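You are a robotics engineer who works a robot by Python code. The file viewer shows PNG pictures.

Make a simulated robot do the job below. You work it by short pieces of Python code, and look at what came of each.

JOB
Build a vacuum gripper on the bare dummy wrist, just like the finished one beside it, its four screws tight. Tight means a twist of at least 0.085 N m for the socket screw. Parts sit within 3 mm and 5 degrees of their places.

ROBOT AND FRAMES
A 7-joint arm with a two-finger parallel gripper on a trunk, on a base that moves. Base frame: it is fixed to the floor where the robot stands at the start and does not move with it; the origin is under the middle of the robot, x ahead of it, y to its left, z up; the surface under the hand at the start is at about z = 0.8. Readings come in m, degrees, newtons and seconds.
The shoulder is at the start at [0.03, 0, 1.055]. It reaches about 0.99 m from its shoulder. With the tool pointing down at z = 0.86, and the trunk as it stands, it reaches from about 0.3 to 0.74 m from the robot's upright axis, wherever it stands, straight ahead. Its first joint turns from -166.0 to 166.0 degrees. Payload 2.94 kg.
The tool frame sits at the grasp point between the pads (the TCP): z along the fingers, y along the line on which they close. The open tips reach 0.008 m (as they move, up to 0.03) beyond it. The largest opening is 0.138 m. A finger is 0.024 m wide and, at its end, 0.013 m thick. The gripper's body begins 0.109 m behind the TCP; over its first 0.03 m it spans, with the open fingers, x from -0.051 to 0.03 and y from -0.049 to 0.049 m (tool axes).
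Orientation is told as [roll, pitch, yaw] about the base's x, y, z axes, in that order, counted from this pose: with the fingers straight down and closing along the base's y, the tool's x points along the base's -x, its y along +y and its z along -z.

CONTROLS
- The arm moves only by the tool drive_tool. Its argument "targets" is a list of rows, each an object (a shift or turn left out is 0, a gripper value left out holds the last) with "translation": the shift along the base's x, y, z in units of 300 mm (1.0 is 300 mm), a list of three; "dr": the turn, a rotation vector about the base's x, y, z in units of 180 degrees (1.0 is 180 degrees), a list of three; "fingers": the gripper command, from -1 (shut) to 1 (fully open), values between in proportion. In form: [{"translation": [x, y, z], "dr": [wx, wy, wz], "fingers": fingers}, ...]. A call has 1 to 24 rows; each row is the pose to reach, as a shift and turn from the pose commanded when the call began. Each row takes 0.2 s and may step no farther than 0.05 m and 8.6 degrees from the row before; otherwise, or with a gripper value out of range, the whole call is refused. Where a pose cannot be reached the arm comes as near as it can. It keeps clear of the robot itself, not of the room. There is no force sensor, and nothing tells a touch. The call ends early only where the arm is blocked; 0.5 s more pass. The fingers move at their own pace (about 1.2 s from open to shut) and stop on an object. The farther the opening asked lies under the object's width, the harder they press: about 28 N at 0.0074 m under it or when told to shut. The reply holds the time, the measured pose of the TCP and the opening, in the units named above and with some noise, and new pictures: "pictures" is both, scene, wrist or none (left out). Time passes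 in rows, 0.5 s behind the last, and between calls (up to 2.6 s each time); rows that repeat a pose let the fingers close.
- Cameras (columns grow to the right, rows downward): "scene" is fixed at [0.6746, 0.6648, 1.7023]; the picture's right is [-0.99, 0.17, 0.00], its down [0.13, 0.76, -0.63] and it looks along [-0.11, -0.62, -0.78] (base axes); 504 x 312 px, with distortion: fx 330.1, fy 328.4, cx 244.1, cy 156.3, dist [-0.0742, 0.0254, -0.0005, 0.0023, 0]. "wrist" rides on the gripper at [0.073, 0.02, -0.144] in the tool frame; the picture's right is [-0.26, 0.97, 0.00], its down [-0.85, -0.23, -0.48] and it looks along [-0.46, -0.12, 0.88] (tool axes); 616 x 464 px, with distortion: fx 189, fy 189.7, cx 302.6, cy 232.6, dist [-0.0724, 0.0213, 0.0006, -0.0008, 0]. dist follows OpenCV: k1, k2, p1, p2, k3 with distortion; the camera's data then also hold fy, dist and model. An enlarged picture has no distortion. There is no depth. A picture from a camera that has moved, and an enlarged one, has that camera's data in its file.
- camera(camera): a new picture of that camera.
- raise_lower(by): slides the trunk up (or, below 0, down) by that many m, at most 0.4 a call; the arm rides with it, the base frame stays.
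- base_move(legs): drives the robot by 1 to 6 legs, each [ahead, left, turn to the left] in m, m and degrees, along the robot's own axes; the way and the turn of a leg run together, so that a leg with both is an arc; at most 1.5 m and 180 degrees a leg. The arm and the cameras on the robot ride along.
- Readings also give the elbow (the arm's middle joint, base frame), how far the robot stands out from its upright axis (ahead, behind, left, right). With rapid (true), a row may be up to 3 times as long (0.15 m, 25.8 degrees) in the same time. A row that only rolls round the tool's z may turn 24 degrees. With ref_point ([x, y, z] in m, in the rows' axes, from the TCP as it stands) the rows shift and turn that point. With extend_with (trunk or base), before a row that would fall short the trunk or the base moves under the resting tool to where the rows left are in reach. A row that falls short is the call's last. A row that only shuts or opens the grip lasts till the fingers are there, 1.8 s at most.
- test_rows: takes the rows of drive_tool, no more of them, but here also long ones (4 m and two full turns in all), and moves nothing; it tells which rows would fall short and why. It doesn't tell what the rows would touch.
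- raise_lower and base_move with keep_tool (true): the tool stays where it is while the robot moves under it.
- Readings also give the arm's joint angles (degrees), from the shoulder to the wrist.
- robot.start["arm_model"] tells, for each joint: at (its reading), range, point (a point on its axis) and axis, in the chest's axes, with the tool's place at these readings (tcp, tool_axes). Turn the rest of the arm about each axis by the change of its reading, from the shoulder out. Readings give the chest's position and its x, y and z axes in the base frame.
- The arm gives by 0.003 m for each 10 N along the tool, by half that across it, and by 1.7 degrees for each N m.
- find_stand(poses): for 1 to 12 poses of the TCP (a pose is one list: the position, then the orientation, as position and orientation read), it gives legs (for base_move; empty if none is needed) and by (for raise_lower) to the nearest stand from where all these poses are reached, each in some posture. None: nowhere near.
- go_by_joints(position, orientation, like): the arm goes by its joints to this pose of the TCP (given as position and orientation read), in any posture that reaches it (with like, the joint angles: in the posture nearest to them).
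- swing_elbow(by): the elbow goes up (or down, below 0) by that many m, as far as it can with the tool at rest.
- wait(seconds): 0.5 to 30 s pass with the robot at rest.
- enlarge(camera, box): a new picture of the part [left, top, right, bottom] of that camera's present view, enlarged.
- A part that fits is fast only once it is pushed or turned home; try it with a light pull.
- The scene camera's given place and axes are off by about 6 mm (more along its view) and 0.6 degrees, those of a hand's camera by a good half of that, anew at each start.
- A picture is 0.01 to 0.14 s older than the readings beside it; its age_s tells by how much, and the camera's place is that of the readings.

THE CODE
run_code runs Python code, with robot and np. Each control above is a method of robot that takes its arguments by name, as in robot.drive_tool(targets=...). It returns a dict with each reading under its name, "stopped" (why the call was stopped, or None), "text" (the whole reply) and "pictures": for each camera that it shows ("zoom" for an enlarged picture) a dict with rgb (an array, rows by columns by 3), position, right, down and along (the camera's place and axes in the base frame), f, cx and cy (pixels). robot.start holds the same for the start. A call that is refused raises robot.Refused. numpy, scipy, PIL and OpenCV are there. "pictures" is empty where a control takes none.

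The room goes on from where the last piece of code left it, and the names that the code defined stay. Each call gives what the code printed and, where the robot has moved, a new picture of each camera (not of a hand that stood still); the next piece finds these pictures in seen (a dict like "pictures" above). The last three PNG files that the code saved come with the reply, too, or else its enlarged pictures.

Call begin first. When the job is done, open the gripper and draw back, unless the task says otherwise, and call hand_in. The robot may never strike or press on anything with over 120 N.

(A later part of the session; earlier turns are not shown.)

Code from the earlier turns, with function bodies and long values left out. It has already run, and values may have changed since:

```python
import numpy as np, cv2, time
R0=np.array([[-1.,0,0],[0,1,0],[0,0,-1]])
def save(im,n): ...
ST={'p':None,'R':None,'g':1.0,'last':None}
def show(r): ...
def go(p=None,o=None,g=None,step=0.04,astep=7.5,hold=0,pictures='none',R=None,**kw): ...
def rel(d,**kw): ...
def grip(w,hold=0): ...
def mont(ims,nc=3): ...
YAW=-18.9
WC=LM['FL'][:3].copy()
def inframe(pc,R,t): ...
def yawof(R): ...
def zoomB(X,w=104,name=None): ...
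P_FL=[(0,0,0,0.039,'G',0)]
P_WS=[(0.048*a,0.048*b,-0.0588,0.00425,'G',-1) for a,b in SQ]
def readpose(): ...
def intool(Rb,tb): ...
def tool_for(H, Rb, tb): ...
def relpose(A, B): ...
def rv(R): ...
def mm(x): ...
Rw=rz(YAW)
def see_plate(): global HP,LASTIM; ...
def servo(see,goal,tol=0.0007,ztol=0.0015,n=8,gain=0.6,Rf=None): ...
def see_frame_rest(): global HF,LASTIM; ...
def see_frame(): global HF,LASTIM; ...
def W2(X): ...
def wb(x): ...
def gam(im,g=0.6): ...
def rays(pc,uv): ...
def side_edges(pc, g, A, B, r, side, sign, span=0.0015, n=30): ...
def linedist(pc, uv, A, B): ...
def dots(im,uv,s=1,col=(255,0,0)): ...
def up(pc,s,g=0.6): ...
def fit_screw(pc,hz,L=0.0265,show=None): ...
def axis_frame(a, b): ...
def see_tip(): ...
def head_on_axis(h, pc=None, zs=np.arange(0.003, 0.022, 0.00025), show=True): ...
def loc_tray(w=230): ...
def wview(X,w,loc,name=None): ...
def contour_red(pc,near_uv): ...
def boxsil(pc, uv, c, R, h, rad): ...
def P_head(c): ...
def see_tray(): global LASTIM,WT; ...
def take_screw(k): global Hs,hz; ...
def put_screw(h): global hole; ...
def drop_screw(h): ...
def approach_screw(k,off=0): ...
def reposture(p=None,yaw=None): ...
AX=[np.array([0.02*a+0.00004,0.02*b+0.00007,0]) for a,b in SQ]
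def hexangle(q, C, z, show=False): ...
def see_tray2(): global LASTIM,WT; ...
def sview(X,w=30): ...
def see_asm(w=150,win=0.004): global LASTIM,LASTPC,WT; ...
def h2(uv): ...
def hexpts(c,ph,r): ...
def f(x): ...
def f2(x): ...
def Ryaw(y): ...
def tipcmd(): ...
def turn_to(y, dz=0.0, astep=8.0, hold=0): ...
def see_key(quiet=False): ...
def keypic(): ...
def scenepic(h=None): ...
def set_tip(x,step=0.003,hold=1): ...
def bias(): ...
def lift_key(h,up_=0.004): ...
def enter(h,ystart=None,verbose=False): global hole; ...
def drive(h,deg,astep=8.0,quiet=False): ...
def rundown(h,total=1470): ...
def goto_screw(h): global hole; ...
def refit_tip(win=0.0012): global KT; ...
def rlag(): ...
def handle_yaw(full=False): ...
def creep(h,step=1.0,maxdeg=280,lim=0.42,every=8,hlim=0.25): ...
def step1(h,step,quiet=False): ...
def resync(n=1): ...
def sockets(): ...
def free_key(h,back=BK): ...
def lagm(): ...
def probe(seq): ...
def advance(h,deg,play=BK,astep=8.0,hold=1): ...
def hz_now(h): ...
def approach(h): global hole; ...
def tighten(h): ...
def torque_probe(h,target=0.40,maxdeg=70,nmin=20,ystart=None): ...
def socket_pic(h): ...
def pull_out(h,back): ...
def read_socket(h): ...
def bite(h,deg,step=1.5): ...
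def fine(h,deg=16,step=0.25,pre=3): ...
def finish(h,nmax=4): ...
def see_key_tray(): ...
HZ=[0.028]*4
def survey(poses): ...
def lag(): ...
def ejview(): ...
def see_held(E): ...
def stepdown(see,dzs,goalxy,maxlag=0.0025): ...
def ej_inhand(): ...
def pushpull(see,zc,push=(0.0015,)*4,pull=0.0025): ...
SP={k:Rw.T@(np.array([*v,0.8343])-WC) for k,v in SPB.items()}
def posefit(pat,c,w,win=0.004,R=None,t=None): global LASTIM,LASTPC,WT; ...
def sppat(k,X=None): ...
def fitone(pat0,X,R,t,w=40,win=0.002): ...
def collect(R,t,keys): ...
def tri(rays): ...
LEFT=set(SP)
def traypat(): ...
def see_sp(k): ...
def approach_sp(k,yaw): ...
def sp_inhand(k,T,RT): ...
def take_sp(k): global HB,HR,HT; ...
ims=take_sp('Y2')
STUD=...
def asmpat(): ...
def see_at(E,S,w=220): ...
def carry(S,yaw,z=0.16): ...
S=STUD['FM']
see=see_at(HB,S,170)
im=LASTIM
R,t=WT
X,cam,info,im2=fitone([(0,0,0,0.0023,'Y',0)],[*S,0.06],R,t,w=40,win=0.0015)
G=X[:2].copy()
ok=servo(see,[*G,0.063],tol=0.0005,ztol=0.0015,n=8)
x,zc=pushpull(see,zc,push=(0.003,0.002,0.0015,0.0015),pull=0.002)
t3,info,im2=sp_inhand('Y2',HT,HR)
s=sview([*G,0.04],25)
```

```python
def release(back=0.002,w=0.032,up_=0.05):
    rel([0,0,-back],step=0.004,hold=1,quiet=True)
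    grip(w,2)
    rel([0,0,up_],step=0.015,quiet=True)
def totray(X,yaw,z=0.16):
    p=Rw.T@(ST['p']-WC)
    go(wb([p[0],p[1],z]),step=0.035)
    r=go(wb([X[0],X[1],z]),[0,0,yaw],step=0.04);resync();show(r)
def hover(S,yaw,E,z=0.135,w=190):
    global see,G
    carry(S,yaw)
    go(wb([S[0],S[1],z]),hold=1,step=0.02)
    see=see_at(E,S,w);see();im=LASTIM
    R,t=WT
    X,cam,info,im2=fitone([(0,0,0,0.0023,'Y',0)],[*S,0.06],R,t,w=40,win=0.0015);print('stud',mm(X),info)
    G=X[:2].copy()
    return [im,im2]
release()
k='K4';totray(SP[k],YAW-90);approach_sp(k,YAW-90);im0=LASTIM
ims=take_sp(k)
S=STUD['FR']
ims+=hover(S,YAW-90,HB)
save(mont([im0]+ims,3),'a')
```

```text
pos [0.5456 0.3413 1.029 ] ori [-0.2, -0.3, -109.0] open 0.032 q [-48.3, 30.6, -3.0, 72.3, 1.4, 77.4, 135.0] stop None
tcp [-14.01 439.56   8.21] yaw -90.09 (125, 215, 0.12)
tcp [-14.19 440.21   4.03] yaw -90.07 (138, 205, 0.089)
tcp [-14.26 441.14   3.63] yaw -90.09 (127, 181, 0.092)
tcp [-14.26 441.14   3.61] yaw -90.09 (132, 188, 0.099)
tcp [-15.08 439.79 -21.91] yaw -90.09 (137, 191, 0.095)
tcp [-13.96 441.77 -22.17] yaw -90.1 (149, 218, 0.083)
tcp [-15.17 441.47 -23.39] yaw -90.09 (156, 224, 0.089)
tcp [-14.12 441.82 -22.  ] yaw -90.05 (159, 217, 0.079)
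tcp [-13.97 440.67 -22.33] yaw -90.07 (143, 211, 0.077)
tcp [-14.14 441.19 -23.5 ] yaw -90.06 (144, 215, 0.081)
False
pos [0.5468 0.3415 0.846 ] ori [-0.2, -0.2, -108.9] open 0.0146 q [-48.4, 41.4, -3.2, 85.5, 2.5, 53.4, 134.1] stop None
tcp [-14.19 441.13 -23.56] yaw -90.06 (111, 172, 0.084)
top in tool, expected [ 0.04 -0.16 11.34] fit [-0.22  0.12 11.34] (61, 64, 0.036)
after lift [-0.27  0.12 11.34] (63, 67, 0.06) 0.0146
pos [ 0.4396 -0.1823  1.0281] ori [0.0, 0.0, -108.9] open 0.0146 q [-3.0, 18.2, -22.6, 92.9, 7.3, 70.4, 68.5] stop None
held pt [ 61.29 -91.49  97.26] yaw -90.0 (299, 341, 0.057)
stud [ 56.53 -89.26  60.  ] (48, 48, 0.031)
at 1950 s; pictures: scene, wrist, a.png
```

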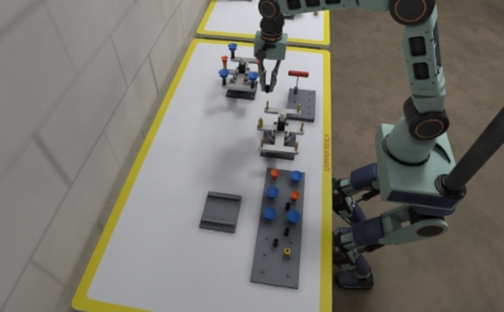

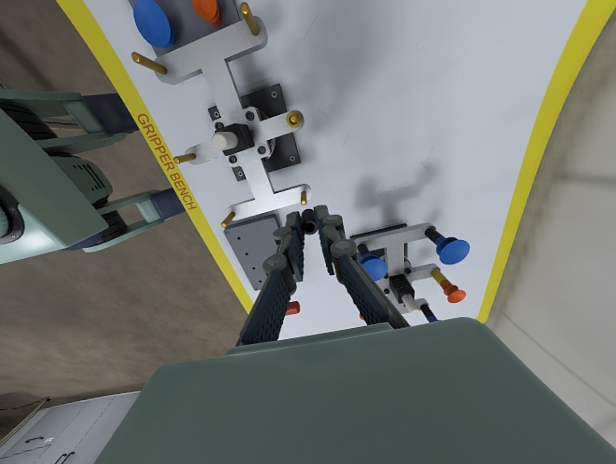

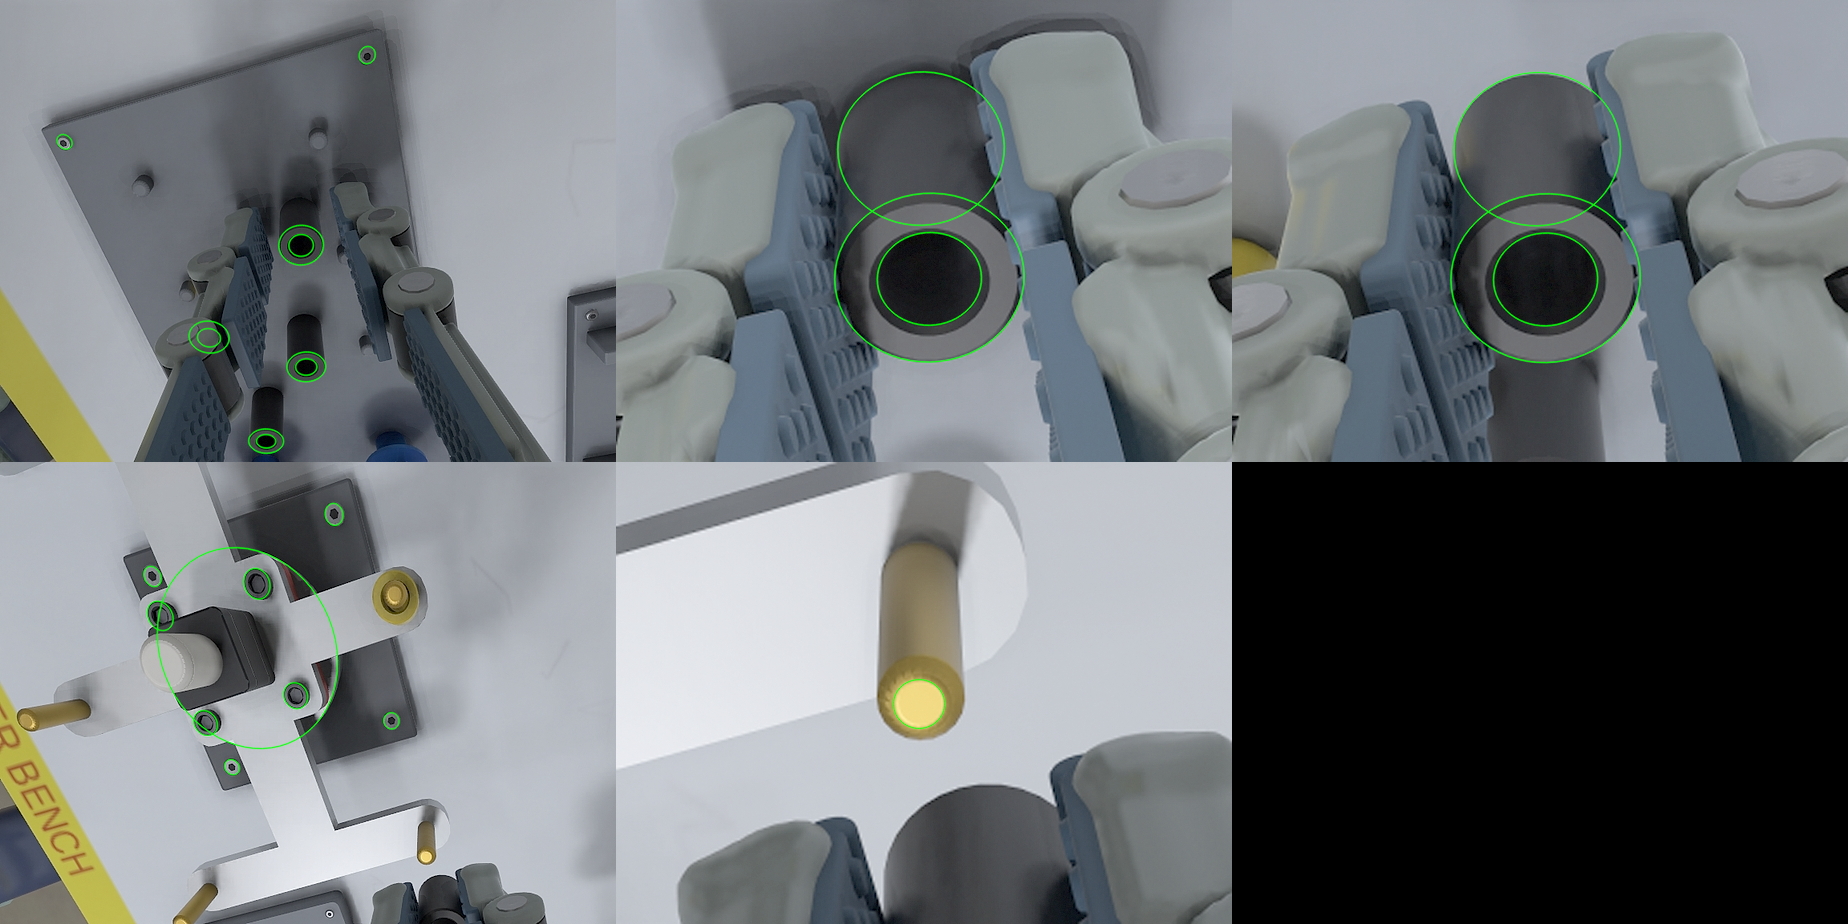

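```python
def place_sp(k):
    global x,zc
    _,x=see()
    rel(Rw@(np.array([*G,0.068])-x),step=0.01,hold=1,quiet=True)
    ok=servo(see,[*G,0.0635],tol=0.0005,ztol=0.0015,n=8);print(ok)
    x,zc=stepdown(see,[0.003,0.003,0.004,0.008,0.008,0.008,0.004],G,maxlag=0.002)
    if x[2]>0.030:
        print('NOT DOWN');good=False
    else:
        first=max(0.001,zc-0.0225)
        x,zc=pushpull(see,zc,push=(first,0.002,0.0015,0.0015),pull=0.002)
        good=abs(x[2]-0.022)<0.0008
    t3,info,im2=sp_inhand(k,HT,HR);print(mm(t3),info)
    s=sview([*G,0.04],25)
    print('good',good)
    return good,[LASTIM,im2,gam(s['rgb'],0.7)]
good,ims=place_sp(k)
save(mont(ims,3),'a')
```

```text
held pt [ 61.29 -91.49  97.26] yaw -89.99 (301, 339, 0.059)
held pt [ 56.64 -88.91  67.38] yaw -90.0 (260, 318, 0.062)
held pt [ 56.78 -89.82  65.27] yaw -90.01 (281, 317, 0.043)
held pt [ 55.27 -88.95  64.12] yaw -90.02 (291, 330, 0.059)
held pt [ 56.35 -88.73  64.19] yaw -90.02 (296, 325, 0.058)
held pt [ 56.68 -90.02  64.2 ] yaw -90.01 (264, 318, 0.06)
held pt [ 57.52 -89.13  63.19] yaw -90.03 (290, 320, 0.06)
held pt [ 57.49 -89.05  63.28] yaw -90.02 (277, 322, 0.06)
held pt [ 56.35 -89.17  63.24] yaw -90.03 (277, 317, 0.061)
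True
held pt [ 56.34 -89.18  63.23] yaw -90.03 (276, 316, 0.062)
held pt [ 55.27 -89.3   60.02] yaw -90.01 (291, 322, 0.058)
   cmd z 60.23 lag -0.22
held pt [ 56.49 -89.23  58.02] yaw -90.02 (276, 312, 0.058)
   cmd z 57.23 lag 0.78
held pt [ 56.49 -89.06  53.99] yaw -90.04 (257, 312, 0.078)
   cmd z 53.23 lag 0.76
held pt [ 56.65 -88.85  46.32] yaw -90.11 (174, 249, 0.084)
   cmd z 45.23 lag 1.08
held pt [ 56.93 -88.75  38.64] yaw -89.9 (181, 244, 0.082)
   cmd z 37.23 lag 1.41
held pt [ 56.37 -89.11  30.74] yaw -89.98 (214, 244, 0.04)
   cmd z 29.23 lag 1.51
held pt [ 56.37 -89.2   26.52] yaw -89.99 (200, 232, 0.04)
   cmd z 25.23 lag 1.28
held pt [ 56.45 -89.21  24.  ] yaw -89.95 (192, 225, 0.042)
   cmd z 22.5 lag 1.5
held pt [ 56.46 -89.22  21.93] yaw -89.95 (189, 206, 0.043)
   cmd z 20.5 lag 1.43
held pt [ 56.41 -89.31  21.56] yaw -90.0 (188, 207, 0.039)
   cmd z 19.0 lag 2.56
held pt [ 56.55 -89.26  21.46] yaw -89.9 (181, 200, 0.06)
   cmd z 17.5 lag 3.96
held pt [ 56.7  -89.77  21.58] yaw -89.95 (181, 204, 0.057)
   cmd z 21.46 lag 0.13
held pt [ 56.69 -89.83  23.58] yaw -89.99 (183, 205, 0.041)
   cmd z 22.46 lag 1.13
held pt [ 56.73 -89.81  24.52] yaw -89.98 (191, 218, 0.056)
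   cmd z 23.46 lag 1.07
[-0.18  0.12 11.34] (34, 43, 0.068)
good False
at 1963 s; pictures: scene, wrist, a.png
```

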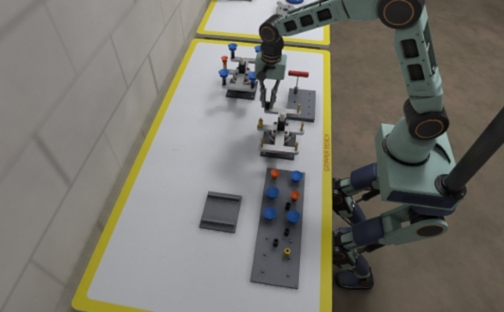

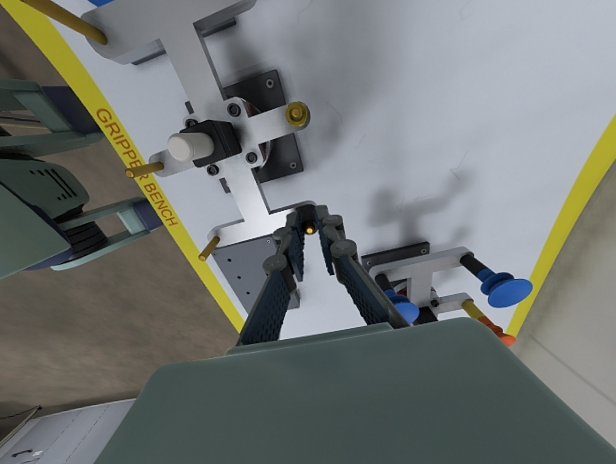

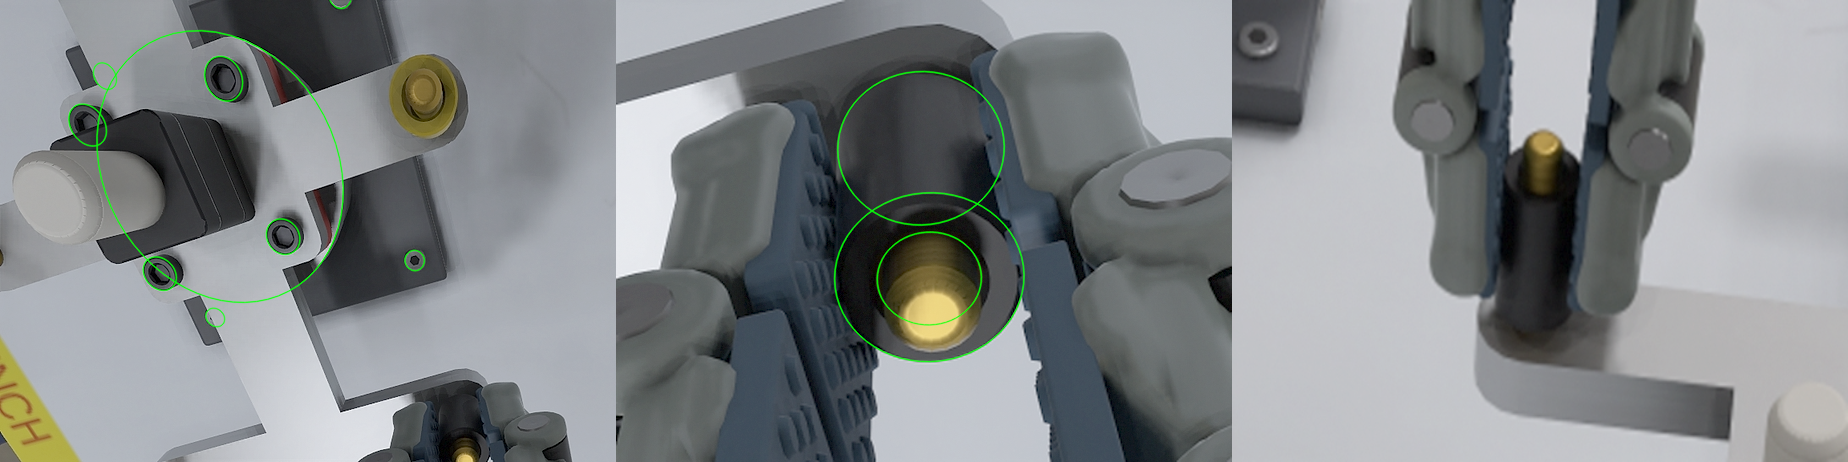

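```python
_,x=see();zc=x[2]
x,zc=pushpull(see,zc,push=(0.003,0.002,0.002,0.0015),pull=0.0024)
t3,info,im2=sp_inhand(k,HT,HR);print(mm(t3),info)
s=sview([*G,0.04],25)
save(mont([LASTIM,im2,gam(s['rgb'],0.7)],3),'a')
```

```text
held pt [ 56.73 -89.8   24.52] yaw -89.98 (190, 217, 0.058)
held pt [ 56.83 -89.77  22.44] yaw -89.95 (193, 208, 0.04)
   cmd z 21.52 lag 0.92
held pt [ 56.74 -89.58  21.55] yaw -90.0 (187, 214, 0.041)
   cmd z 19.52 lag 2.03
held pt [ 56.74 -89.6   21.5 ] yaw -90.01 (184, 215, 0.044)
   cmd z 17.52 lag 3.98
held pt [ 56.78 -89.61  21.46] yaw -90.0 (181, 211, 0.059)
   cmd z 16.02 lag 5.44
held pt [ 56.75 -89.56  21.56] yaw -89.96 (186, 210, 0.041)
   cmd z 21.46 lag 0.09
held pt [ 56.61 -89.5   22.53] yaw -89.95 (190, 221, 0.042)
   cmd z 22.66 lag -0.13
held pt [ 56.71 -89.52  23.88] yaw -89.94 (188, 214, 0.059)
   cmd z 23.86 lag 0.02
[-0.18  0.1  11.34] (38, 51, 0.062)
at 1967 s; pictures: scene, wrist, a.png
```

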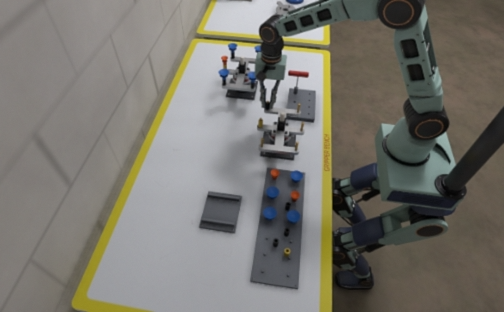

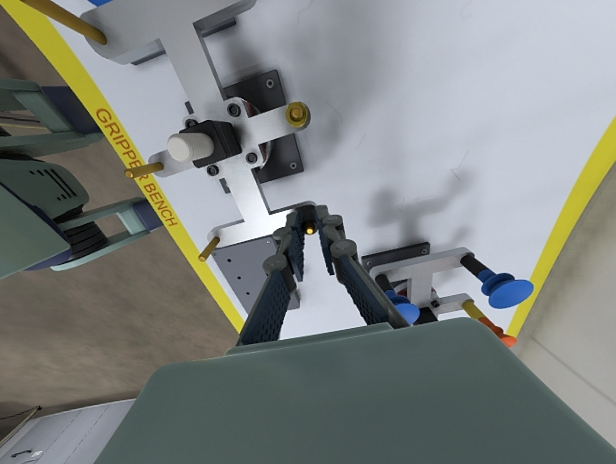

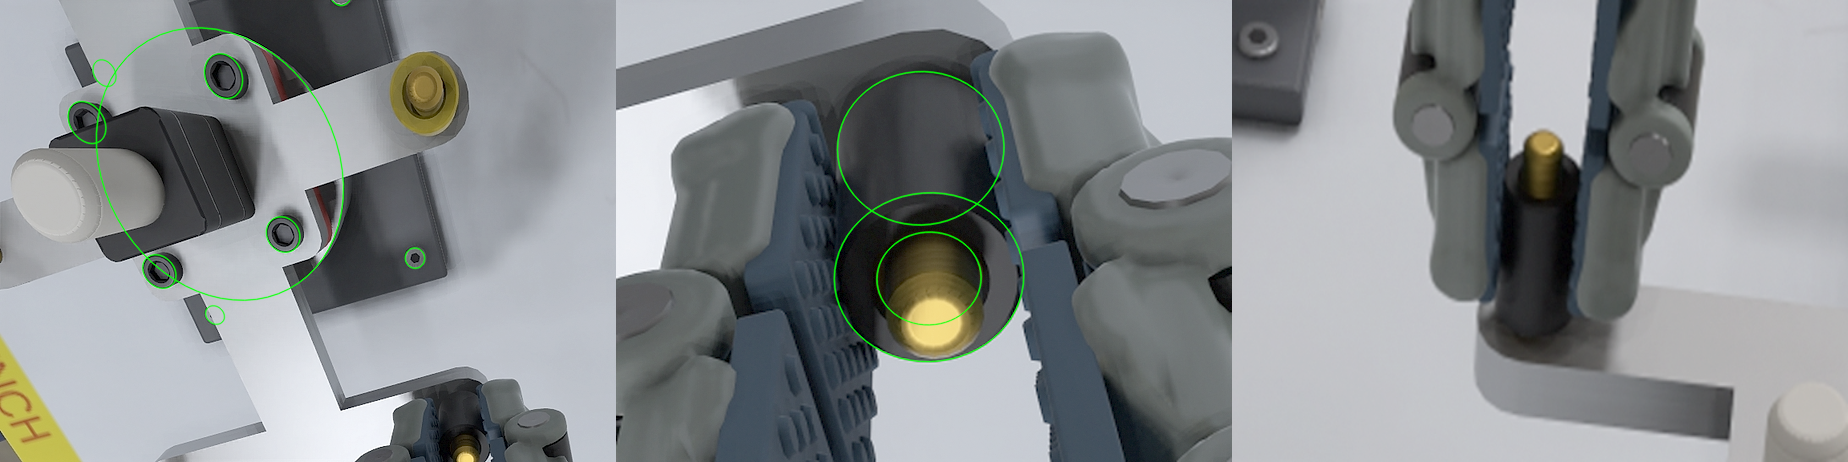

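```python
_,x=see();zc=x[2]
x,zc=pushpull(see,zc,push=(0.003,0.003,0.002,0.002),pull=0.003)
t3,info,im2=sp_inhand(k,HT,HR);print(mm(t3),info)
s=sview([*G,0.04],25)
save(mont([LASTIM,im2,gam(s['rgb'],0.7)],3),'a')
```

```text
held pt [ 56.72 -89.51  23.88] yaw -89.94 (187, 215, 0.058)
held pt [ 56.75 -89.6   21.52] yaw -89.95 (178, 201, 0.042)
   cmd z 20.88 lag 0.64
held pt [ 56.73 -89.62  21.48] yaw -89.96 (184, 207, 0.042)
   cmd z 17.88 lag 3.6
held pt [ 56.7  -89.61  21.46] yaw -89.98 (181, 201, 0.039)
   cmd z 15.88 lag 5.58
held pt [ 56.82 -89.63  21.4 ] yaw -89.97 (174, 212, 0.06)
   cmd z 13.88 lag 7.52
held pt [ 56.62 -89.53  22.48] yaw -89.96 (188, 217, 0.04)
   cmd z 21.4 lag 1.08
held pt [ 56.75 -89.55  23.66] yaw -89.95 (186, 216, 0.056)
   cmd z 22.9 lag 0.76
held pt [ 56.76 -89.58  23.69] yaw -89.96 (182, 212, 0.044)
   cmd z 24.4 lag -0.71
[-0.17  0.17 11.34] (32, 47, 0.072)
at 1970 s; pictures: scene, wrist, a.png
```

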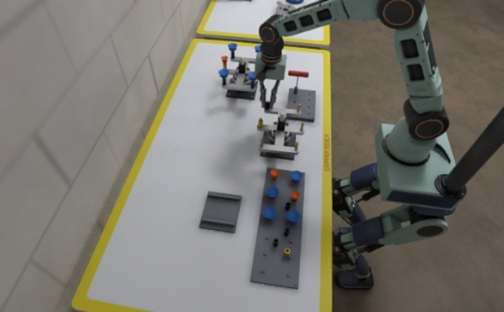

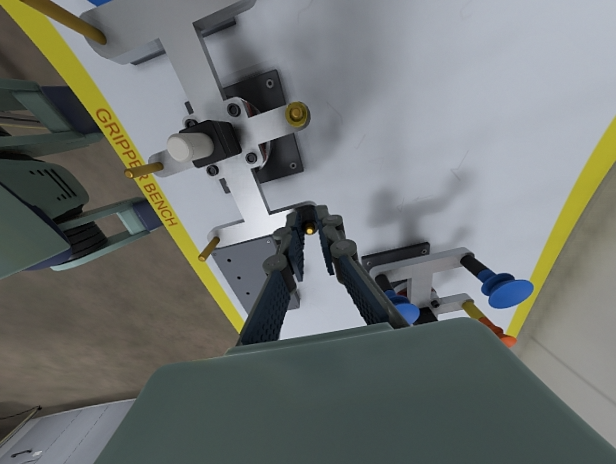

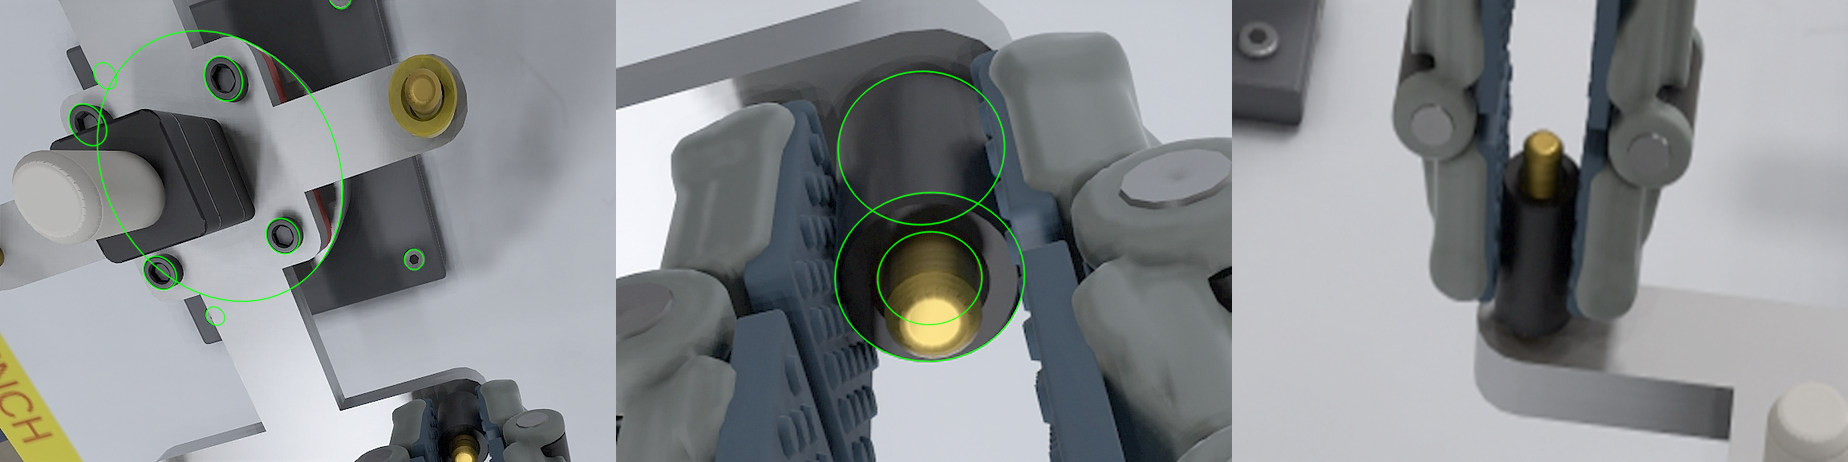

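```python
rel([0,0,-0.0045],step=0.004,hold=1,quiet=True);see()
release(back=0.0012)
resync()
S=STUD['FM']
go(wb([S[0],S[1],0.115]),hold=1,step=0.03)
E=np.array([0,0,0.0])
see=see_at(E,S,170)
G=np.array([0.06975,0.0010])
servo(see,[*G,0.095],tol=0.0008,ztol=0.003,n=5)
_,x=see();rel([0,0,0.062-x[2]],step=0.01,hold=1,quiet=True)
servo(see,[*G,0.062],tol=0.0005,ztol=0.001,n=6)
grip(0.020,1);r=go(g=-1,hold=2);show(r)
_,x=see();z0=x[2];zc=z0
for dz in [0.0015,0.0015,0.0015]:
    rel([0,0,dz],step=0.004,hold=1,quiet=True);zc+=dz
    _,x=see();print('   cmd',round((zc-z0)*1000,2),'moved',round((x[2]-z0)*1000,2))
    if x[2]-z0>0.0015: break
s=sview([*G,0.04],25)
save(mont([LASTIM,gam(s['rgb'],0.7)],2),'a')
```

```text
held pt [ 56.66 -89.65  21.55] yaw -89.99 (193, 211, 0.041)
held pt [ 70.37   1.86 114.85] yaw -90.01 (171, 205, 0.059)
held pt [70.79  1.08 94.91] yaw -90.06 (121, 147, 0.063)
held pt [69.68  0.85 94.89] yaw -90.1 (136, 169, 0.061)
held pt [69.68  0.84 94.9 ] yaw -90.1 (136, 168, 0.061)
held pt [68.13 -1.16 60.77] yaw -90.08 (138, 169, 0.065)
held pt [69.62  0.11 61.13] yaw -90.09 (131, 160, 0.054)
held pt [69.51  1.34 61.03] yaw -90.1 (137, 159, 0.058)
pos [ 0.485  -0.1024  0.9305] ori [0.1, -0.1, -108.9] open 0.016 q [-11.1, 23.6, -18.7, 101.9, 8.7, 55.9, 78.5] stop None
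held pt [69.46  1.47 60.88] yaw -90.07 (156, 182, 0.058)
held pt [70.18  1.4  64.15] yaw -90.03 (154, 189, 0.042)
   cmd 1.5 moved 3.27
at 1982 s; pictures: scene, wrist, a.png
```

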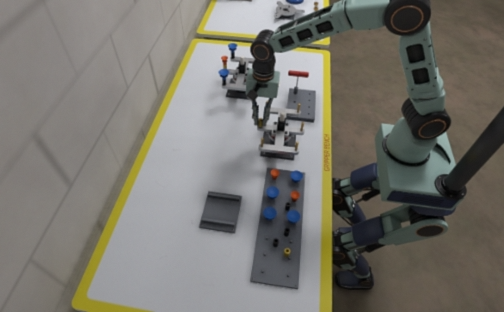

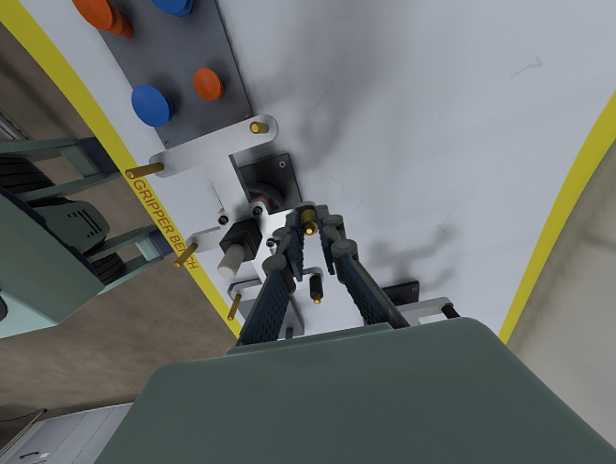

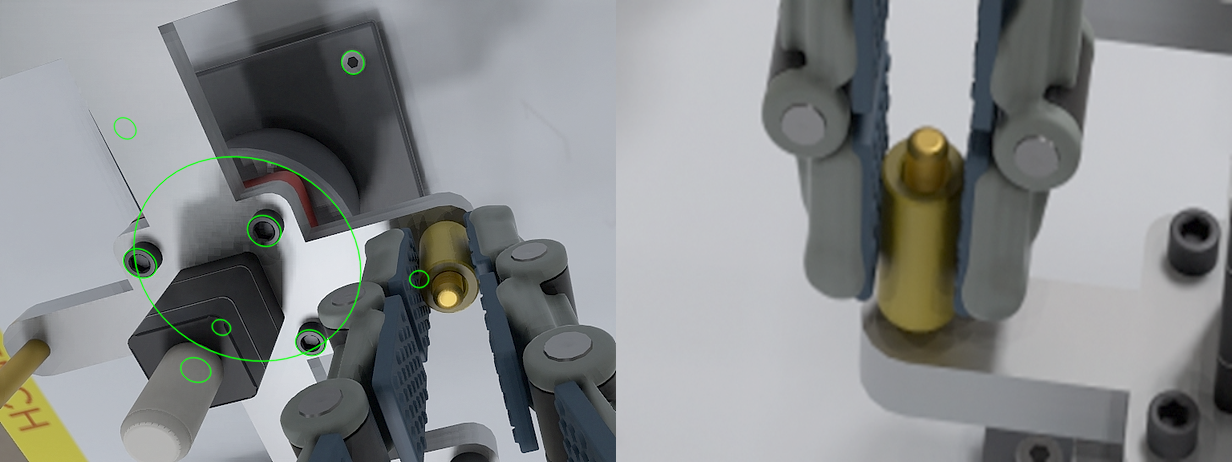

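```python
rel([0,0,-0.004],step=0.004,hold=1,quiet=True);see()
release(back=-0.0005)
k='Y1';yw=YAW-90+10;totray(SP[k],yw);approach_sp(k,yw);im0=LASTIM
ims=take_sp(k)
S=STUD['NM']
ims+=hover(S,YAW-90,HB)
save(mont([im0]+ims,3),'a')
```

```text
held pt [70.22  1.39 61.01] yaw -90.08 (147, 177, 0.057)
pos [0.4927 0.327  1.0324] ori [0.0, -0.2, -98.8] open 0.0321 q [-48.3, 21.5, -0.7, 85.9, 0.1, 72.8, 127.1] stop None
tcp [-57.91 411.83   2.83] yaw -79.93 (152, 223, 0.095)
tcp [-59.17 411.24   4.3 ] yaw -79.95 (152, 235, 0.087)
tcp [-59.23 411.31   4.31] yaw -79.92 (152, 236, 0.1)
tcp [-60.14 409.97   5.28] yaw -79.94 (155, 240, 0.081)
tcp [-59.32 410.2    3.95] yaw -79.96 (157, 229, 0.08)
tcp [-59.49 411.28   4.07] yaw -79.95 (162, 232, 0.077)
tcp [-59.49 411.27   4.07] yaw -79.94 (162, 235, 0.079)
tcp [-59.94 410.54 -22.85] yaw -80.02 (125, 195, 0.098)
True
pos [0.4944 0.3256 0.8458] ori [-0.1, -0.2, -98.8] open 0.0161 q [-48.3, 34.2, -1.0, 98.8, 0.7, 47.2, 126.4] stop None
tcp [-60.12 411.84 -21.89] yaw -80.12 (81, 101, 0.058)
top in tool, expected [-1.08 -0.27 13.01] fit [-0.48 -0.1  13.01] (31, 53, 0.131)
after lift [-0.51 -0.16 13.01] (43, 61, 0.079) 0.0161
pos [ 0.3553 -0.0608  1.0245] ori [0.1, -0.1, -109.0] open 0.0161 q [-19.0, -4.2, -24.1, 118.8, -1.9, 64.9, 85.4] stop None
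held pt [-70.87  -1.96  94.95] yaw -90.07 (202, 258, 0.06)
stud [-70.09  -1.59  60.  ] (38, 48, 0.083)
at 2003 s; pictures: scene, wrist, a.png
```

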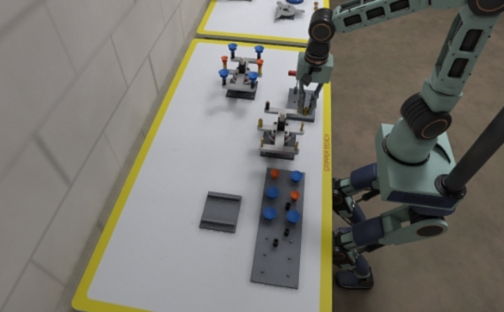

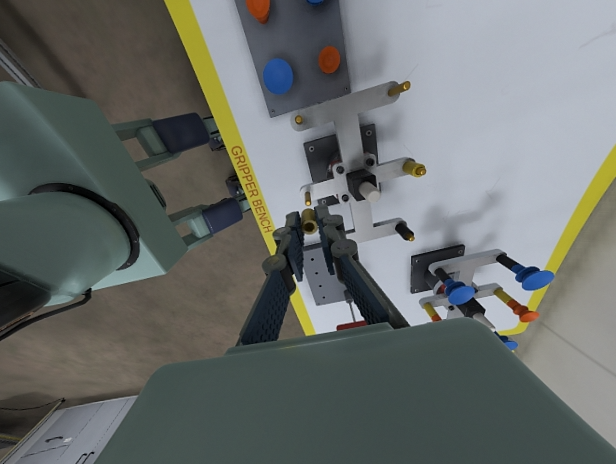

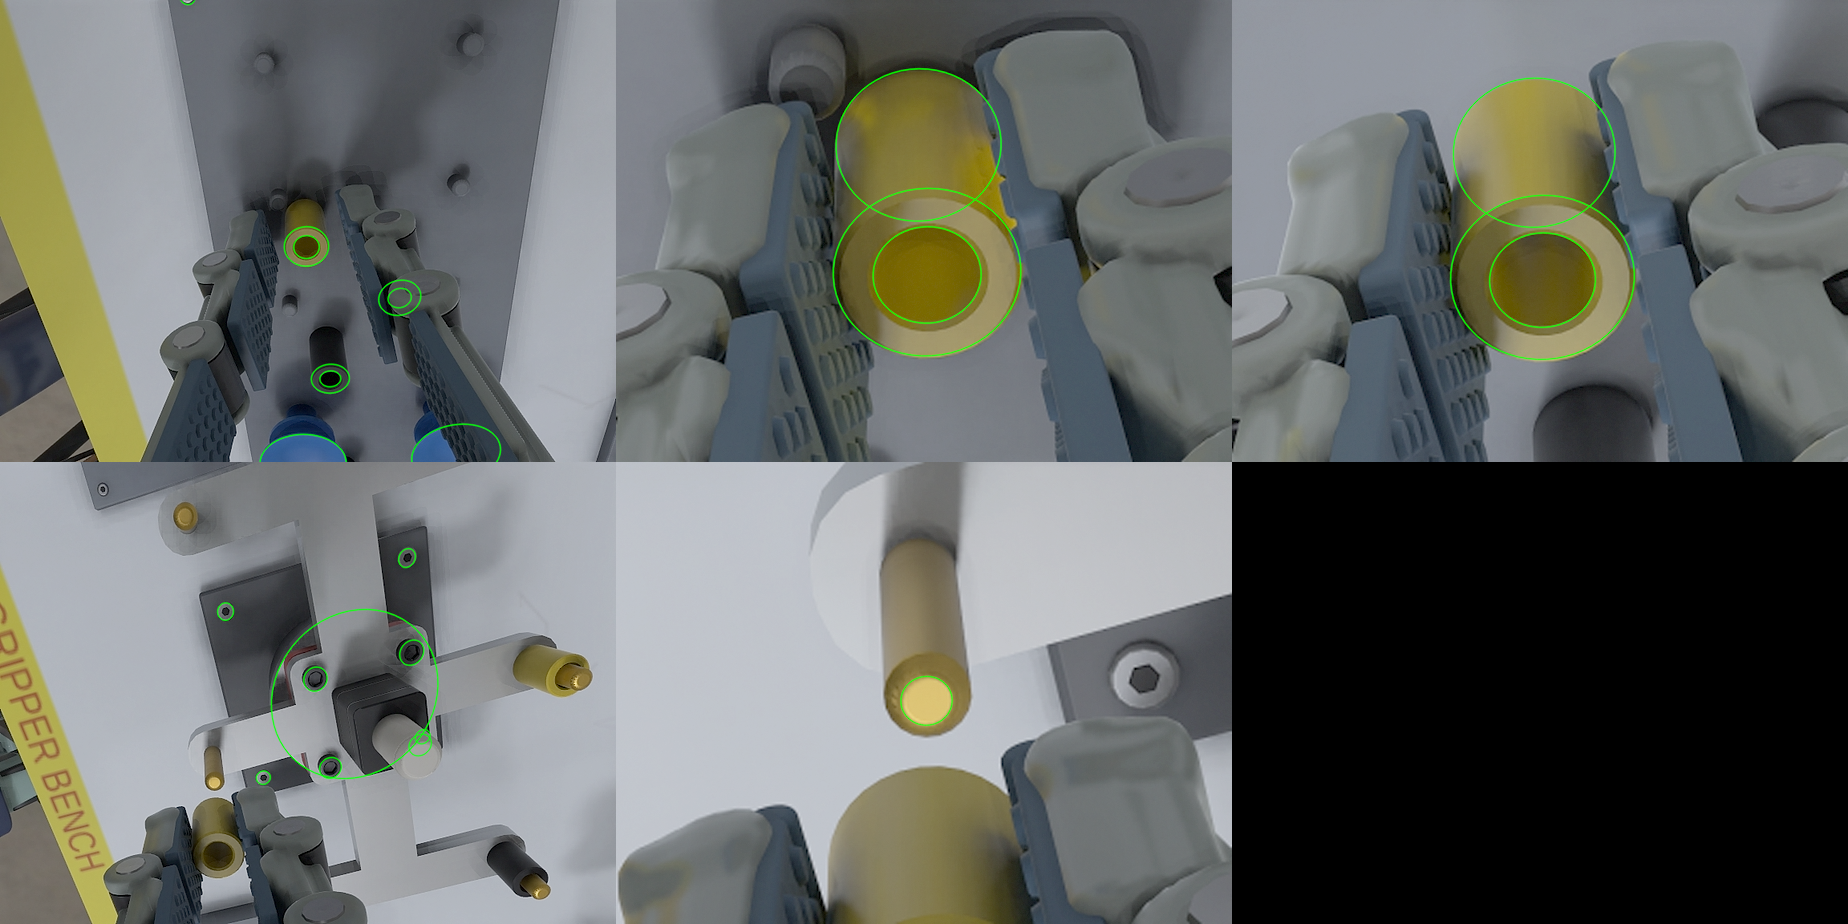

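```python
HT[2]=0.0121
HT,info,im=sp_inhand(k,HT,HR);print(mm(HT),info);HB=HT+HR@[0,0,-0.028]
see=see_at(HB,S,190)
def place_sp(k):
    global x,zc
    _,x=see()
    rel(Rw@(np.array([*G,0.068])-x),step=0.01,hold=1,quiet=True)
    ok=servo(see,[*G,0.0635],tol=0.0006,ztol=0.0015,n=8);print(ok)
    x,zc=stepdown(see,[0.003,0.003,0.004,0.008,0.008,0.008,0.004],G,maxlag=0.003)
    if x[2]>0.030:
        print('NOT DOWN');good=False
    else:
        dz=x[2]-0.022+0.003
        rel([0,0,-dz],step=0.003,hold=1,quiet=True);_,x=see()
        good=abs(x[2]-0.0217)<0.001
    t3,info,im2=sp_inhand(k,HT,HR);print(mm(t3),info)
    s=sview([*G,0.04],25)
    print('good',good)
    ims=[LASTIM,im2,gam(s['rgb'],0.7)]
    if good: release(back=-0.002)
    return good,ims
def take_sp(k):
    global HT,HR,HB
    see=see_sp(k)
    see();R,t=WT
    grip(0.020,1);r=go(g=-1,hold=2);show(r)
    LEFT.discard(k)
    T=R@SP[k]+t;HR=R.copy()
    t2,info,im1=sp_inhand(k,T,HR);print('top in tool, expected',mm(T),'fit',mm(t2),info)
    rel([0,0,0.01],step=0.005,quiet=True);rel([0,0,0.04],step=0.02,hold=1,quiet=True)
    t3,info,im2=sp_inhand(k,t2,HR);print('after lift',mm(t3),info,ST['last']['opening'])
    HT=t3;HB=HT+HR@[0,0,-0.028]
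    return [im1,im2]
good,ims=place_sp(k)
save(mont(ims,3),'a')
```

```text
[-0.13  0.02 12.1 ] (48, 66, 0.056)
held pt [-70.69  -1.58  95.85] yaw -90.08 (201, 257, 0.06)
held pt [-70.32  -2.22  67.6 ] yaw -90.14 (189, 226, 0.058)
held pt [-68.75  -2.13  62.87] yaw -90.16 (177, 219, 0.06)
held pt [-69.16  -1.05  64.1 ] yaw -90.12 (182, 218, 0.043)
held pt [-70.52  -1.14  64.23] yaw -90.12 (171, 217, 0.04)
held pt [-70.67  -1.2   64.27] yaw -90.15 (188, 225, 0.059)
held pt [-69.37  -1.08  62.86] yaw -90.15 (175, 203, 0.059)
held pt [-70.49  -1.27  62.93] yaw -90.15 (181, 214, 0.042)
True
held pt [-70.49  -1.27  62.95] yaw -90.15 (178, 215, 0.045)
held pt [-70.31  -2.37  60.74] yaw -90.19 (182, 229, 0.059)
   cmd z 59.95 lag 0.79
held pt [-69.25  -1.56  57.94] yaw -90.12 (174, 203, 0.044)
   cmd z 56.95 lag 0.99
held pt [-70.43  -1.64  53.62] yaw -90.12 (185, 222, 0.04)
   cmd z 52.95 lag 0.67
held pt [-70.57  -1.54  45.92] yaw -90.24 (165, 195, 0.041)
   cmd z 44.95 lag 0.97
held pt [-70.43  -1.47  38.08] yaw -90.2 (175, 203, 0.04)
   cmd z 36.95 lag 1.13
held pt [-70.2   -1.32  30.53] yaw -90.23 (165, 198, 0.057)
   cmd z 28.95 lag 1.58
held pt [-70.24  -1.36  25.64] yaw -90.16 (175, 211, 0.057)
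   cmd z 24.95 lag 0.69
held pt [-69.84  -1.38  20.37] yaw -90.2 (159, 201, 0.058)
[ 0.24  0.1  12.1 ] (23, 42, 0.132)
good False
at 2014 s; pictures: scene, wrist, a.png
```

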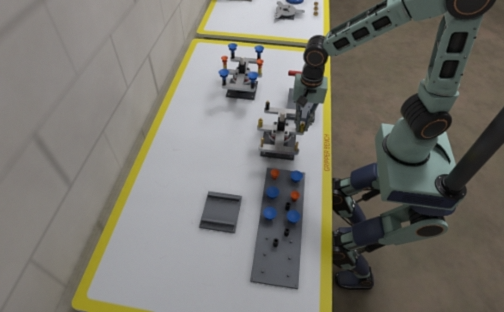

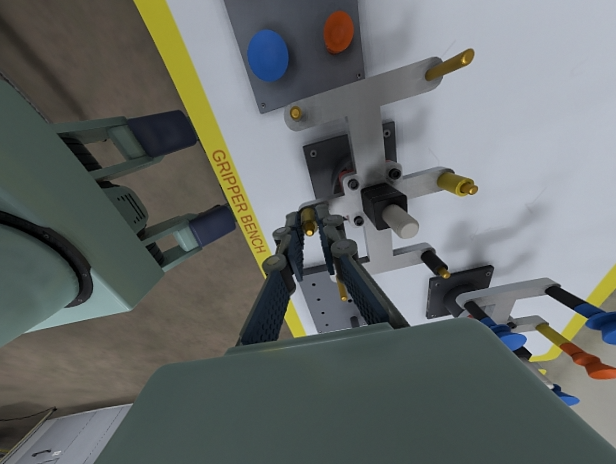

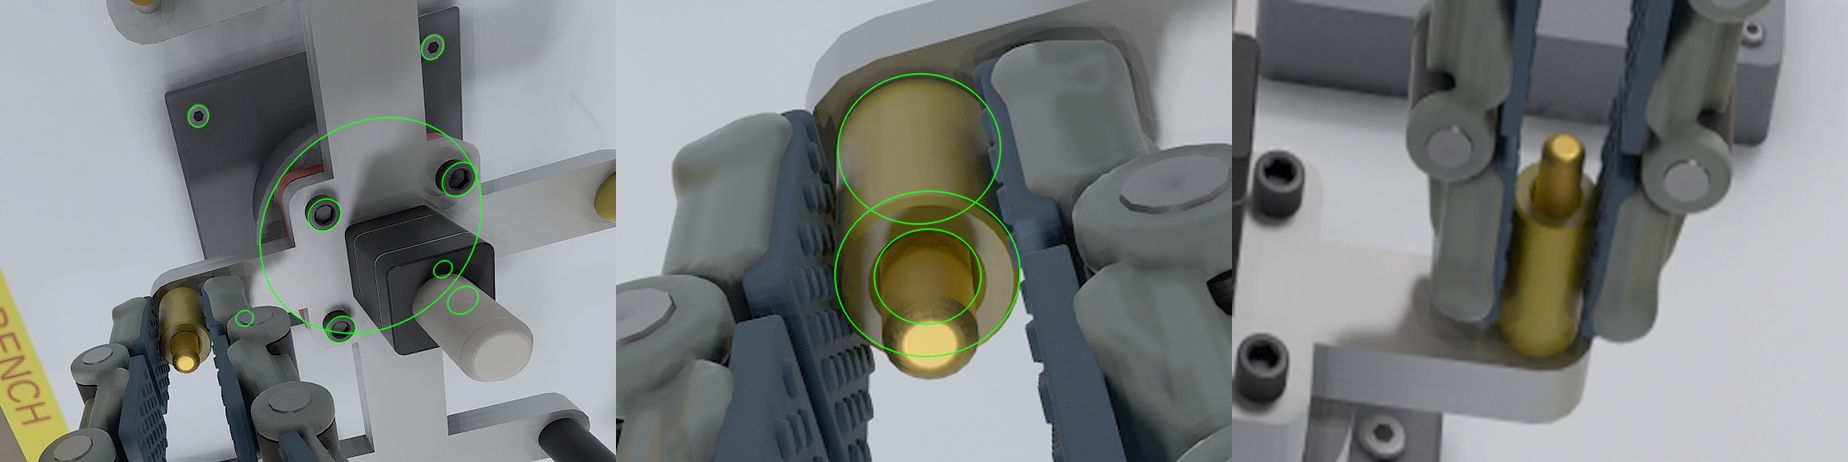

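```python
release(back=-0.001)
k='K3';yw=YAW-90;totray(SP[k],yw);approach_sp(k,yw);im0=LASTIM
ims=take_sp(k)
S=STUD['NR']
ims+=hover(S,YAW-90,HB)
save(mont([im0]+ims,3),'a')
```

```text
pos [0.5174 0.2958 1.0295] ori [-0.1, -0.4, -109.0] open 0.0324 q [-45.9, 23.2, -3.4, 83.9, 1.1, 73.2, 132.1] stop None
tcp [-23.15 383.49   7.91] yaw -90.17 (157, 215, 0.079)
tcp [-27.03 385.17   3.33] yaw -90.35 (85, 144, 0.106)
tcp [-26.22 386.43   4.36] yaw -90.15 (159, 216, 0.063)
tcp [-26.2  385.42   5.4 ] yaw -90.16 (160, 222, 0.075)
tcp [-26.18 385.4    5.39] yaw -90.16 (158, 219, 0.08)
tcp [-24.79 385.4  -22.51] yaw -90.12 (133, 191, 0.082)
tcp [-26.08 385.65 -22.52] yaw -90.11 (143, 201, 0.079)
True
tcp [-26.1  385.66 -22.51] yaw -90.09 (143, 203, 0.078)
pos [0.519  0.2925 0.8474] ori [-0.1, 0.2, -109.0] open 0.0156 q [-45.2, 34.9, -3.3, 97.5, 2.8, 47.6, 130.2] stop None
top in tool, expected [-0.12 -0.16 12.39] fit [-0.39  0.15 12.39] (62, 66, 0.056)
after lift [-0.46  0.09 12.39] (68, 73, 0.072) 0.0156
pos [ 0.3397 -0.1536  1.0296] ori [0.1, 0.0, -109.0] open 0.0156 q [-9.7, 2.0, -30.5, 112.2, 1.1, 66.0, 68.4] stop None
held pt [-52.64 -92.61  94.61] yaw -90.05 (276, 341, 0.042)
stud [-53.63 -91.29  60.  ] (38, 48, 0.07)
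at 2034 s; pictures: scene, wrist, a.png
```

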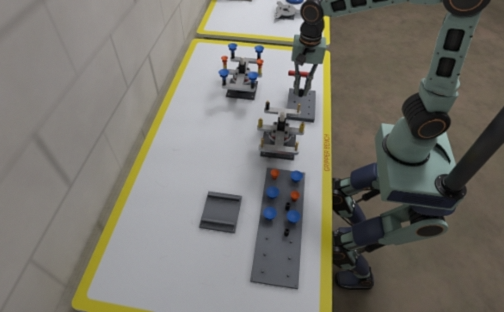

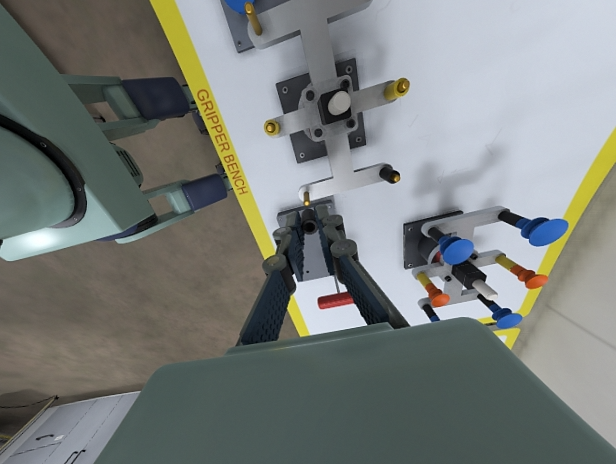

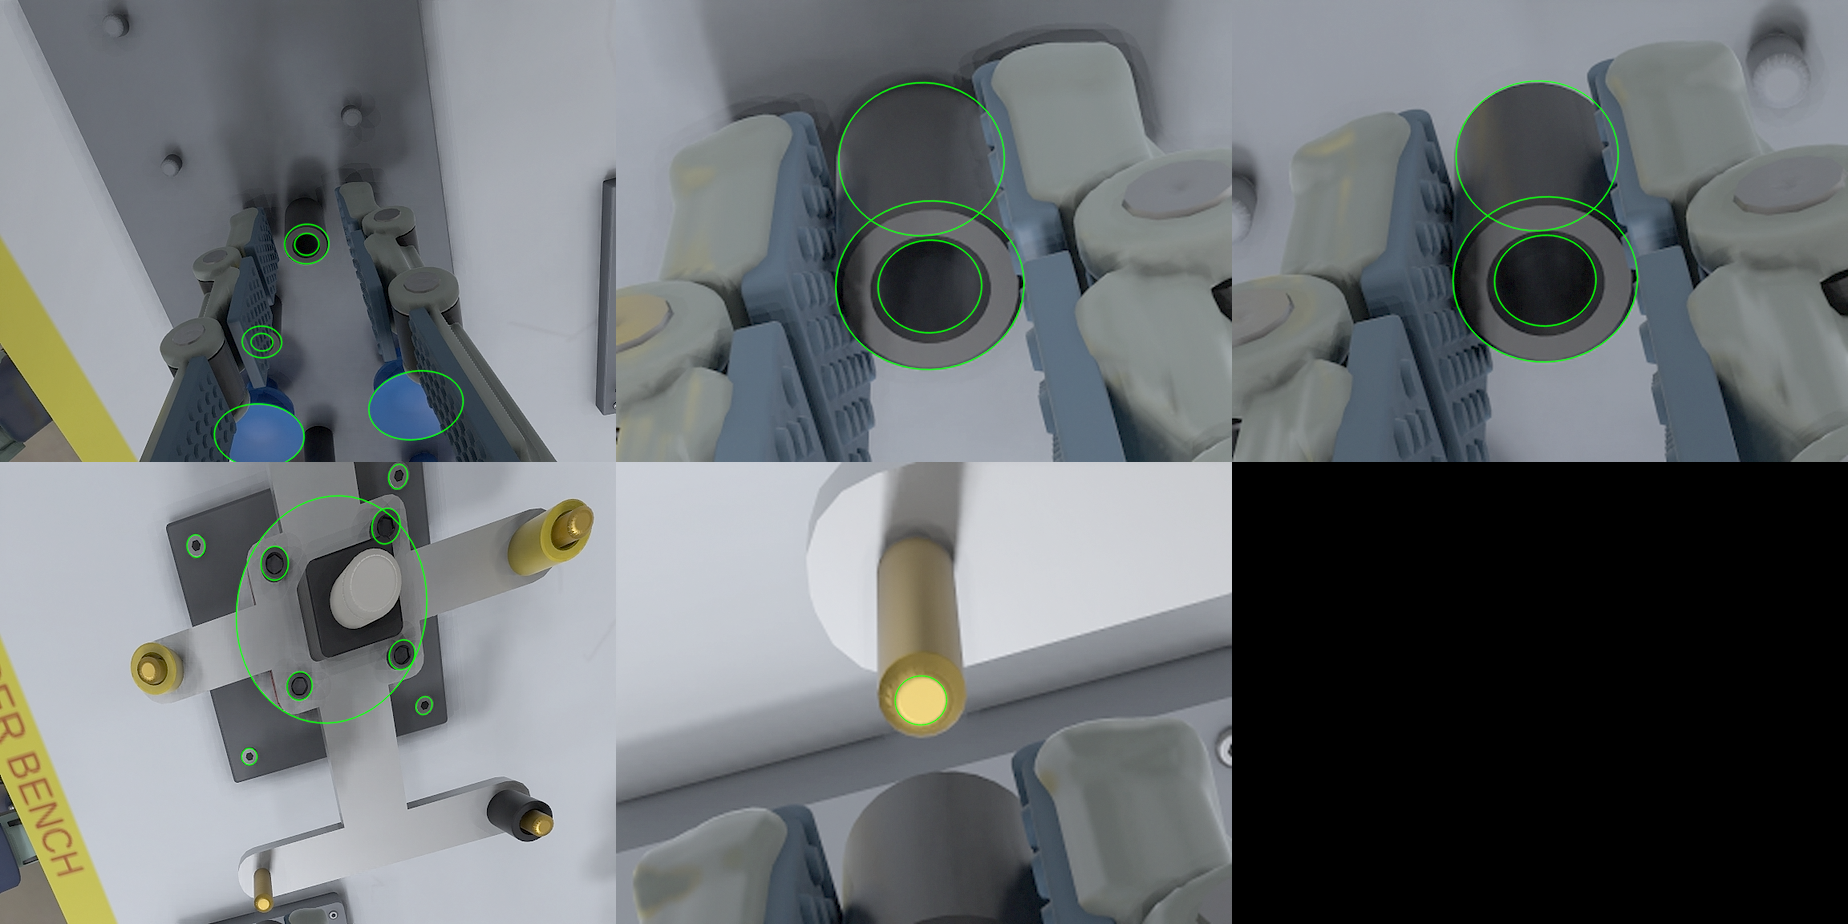

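```python
good,ims=place_sp(k)
save(mont(ims,3),'a')
```

```text
held pt [-52.64 -92.61  94.61] yaw -90.05 (271, 343, 0.041)
held pt [-53.96 -89.45  68.48] yaw -89.99 (263, 310, 0.06)
held pt [-53.9  -92.08  64.19] yaw -90.03 (257, 315, 0.059)
held pt [-53.08 -90.95  64.45] yaw -90.08 (280, 315, 0.04)
held pt [-52.72 -91.95  64.26] yaw -90.0 (264, 310, 0.041)
held pt [-54.01 -91.09  63.49] yaw -90.06 (269, 309, 0.04)
True
held pt [-54.02 -91.09  63.48] yaw -90.06 (269, 310, 0.04)
held pt [-53.87 -91.17  60.27] yaw -90.05 (268, 305, 0.04)
   cmd z 60.48 lag -0.21
held pt [-53.69 -91.25  57.27] yaw -90.05 (276, 319, 0.039)
   cmd z 57.48 lag -0.21
held pt [-53.78 -91.34  52.5 ] yaw -90.04 (272, 314, 0.04)
   cmd z 53.48 lag -0.98
held pt [-53.62 -91.4   43.05] yaw -90.0 (242, 296, 0.06)
   cmd z 45.48 lag -2.43
held pt [-53.54 -91.44  36.89] yaw -90.03 (240, 285, 0.04)
   cmd z 37.48 lag -0.59
held pt [-53.65 -90.78  29.38] yaw -90.02 (243, 287, 0.041)
   cmd z 29.48 lag -0.11
held pt [-53.05 -90.91  25.16] yaw -89.99 (249, 290, 0.062)
   cmd z 25.48 lag -0.32
held pt [-52.86 -91.11  20.61] yaw -89.97 (233, 274, 0.061)
[-0.98  0.13 12.39] (50, 62, 0.072)
good False
at 2042 s; pictures: scene, wrist, a.png
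```

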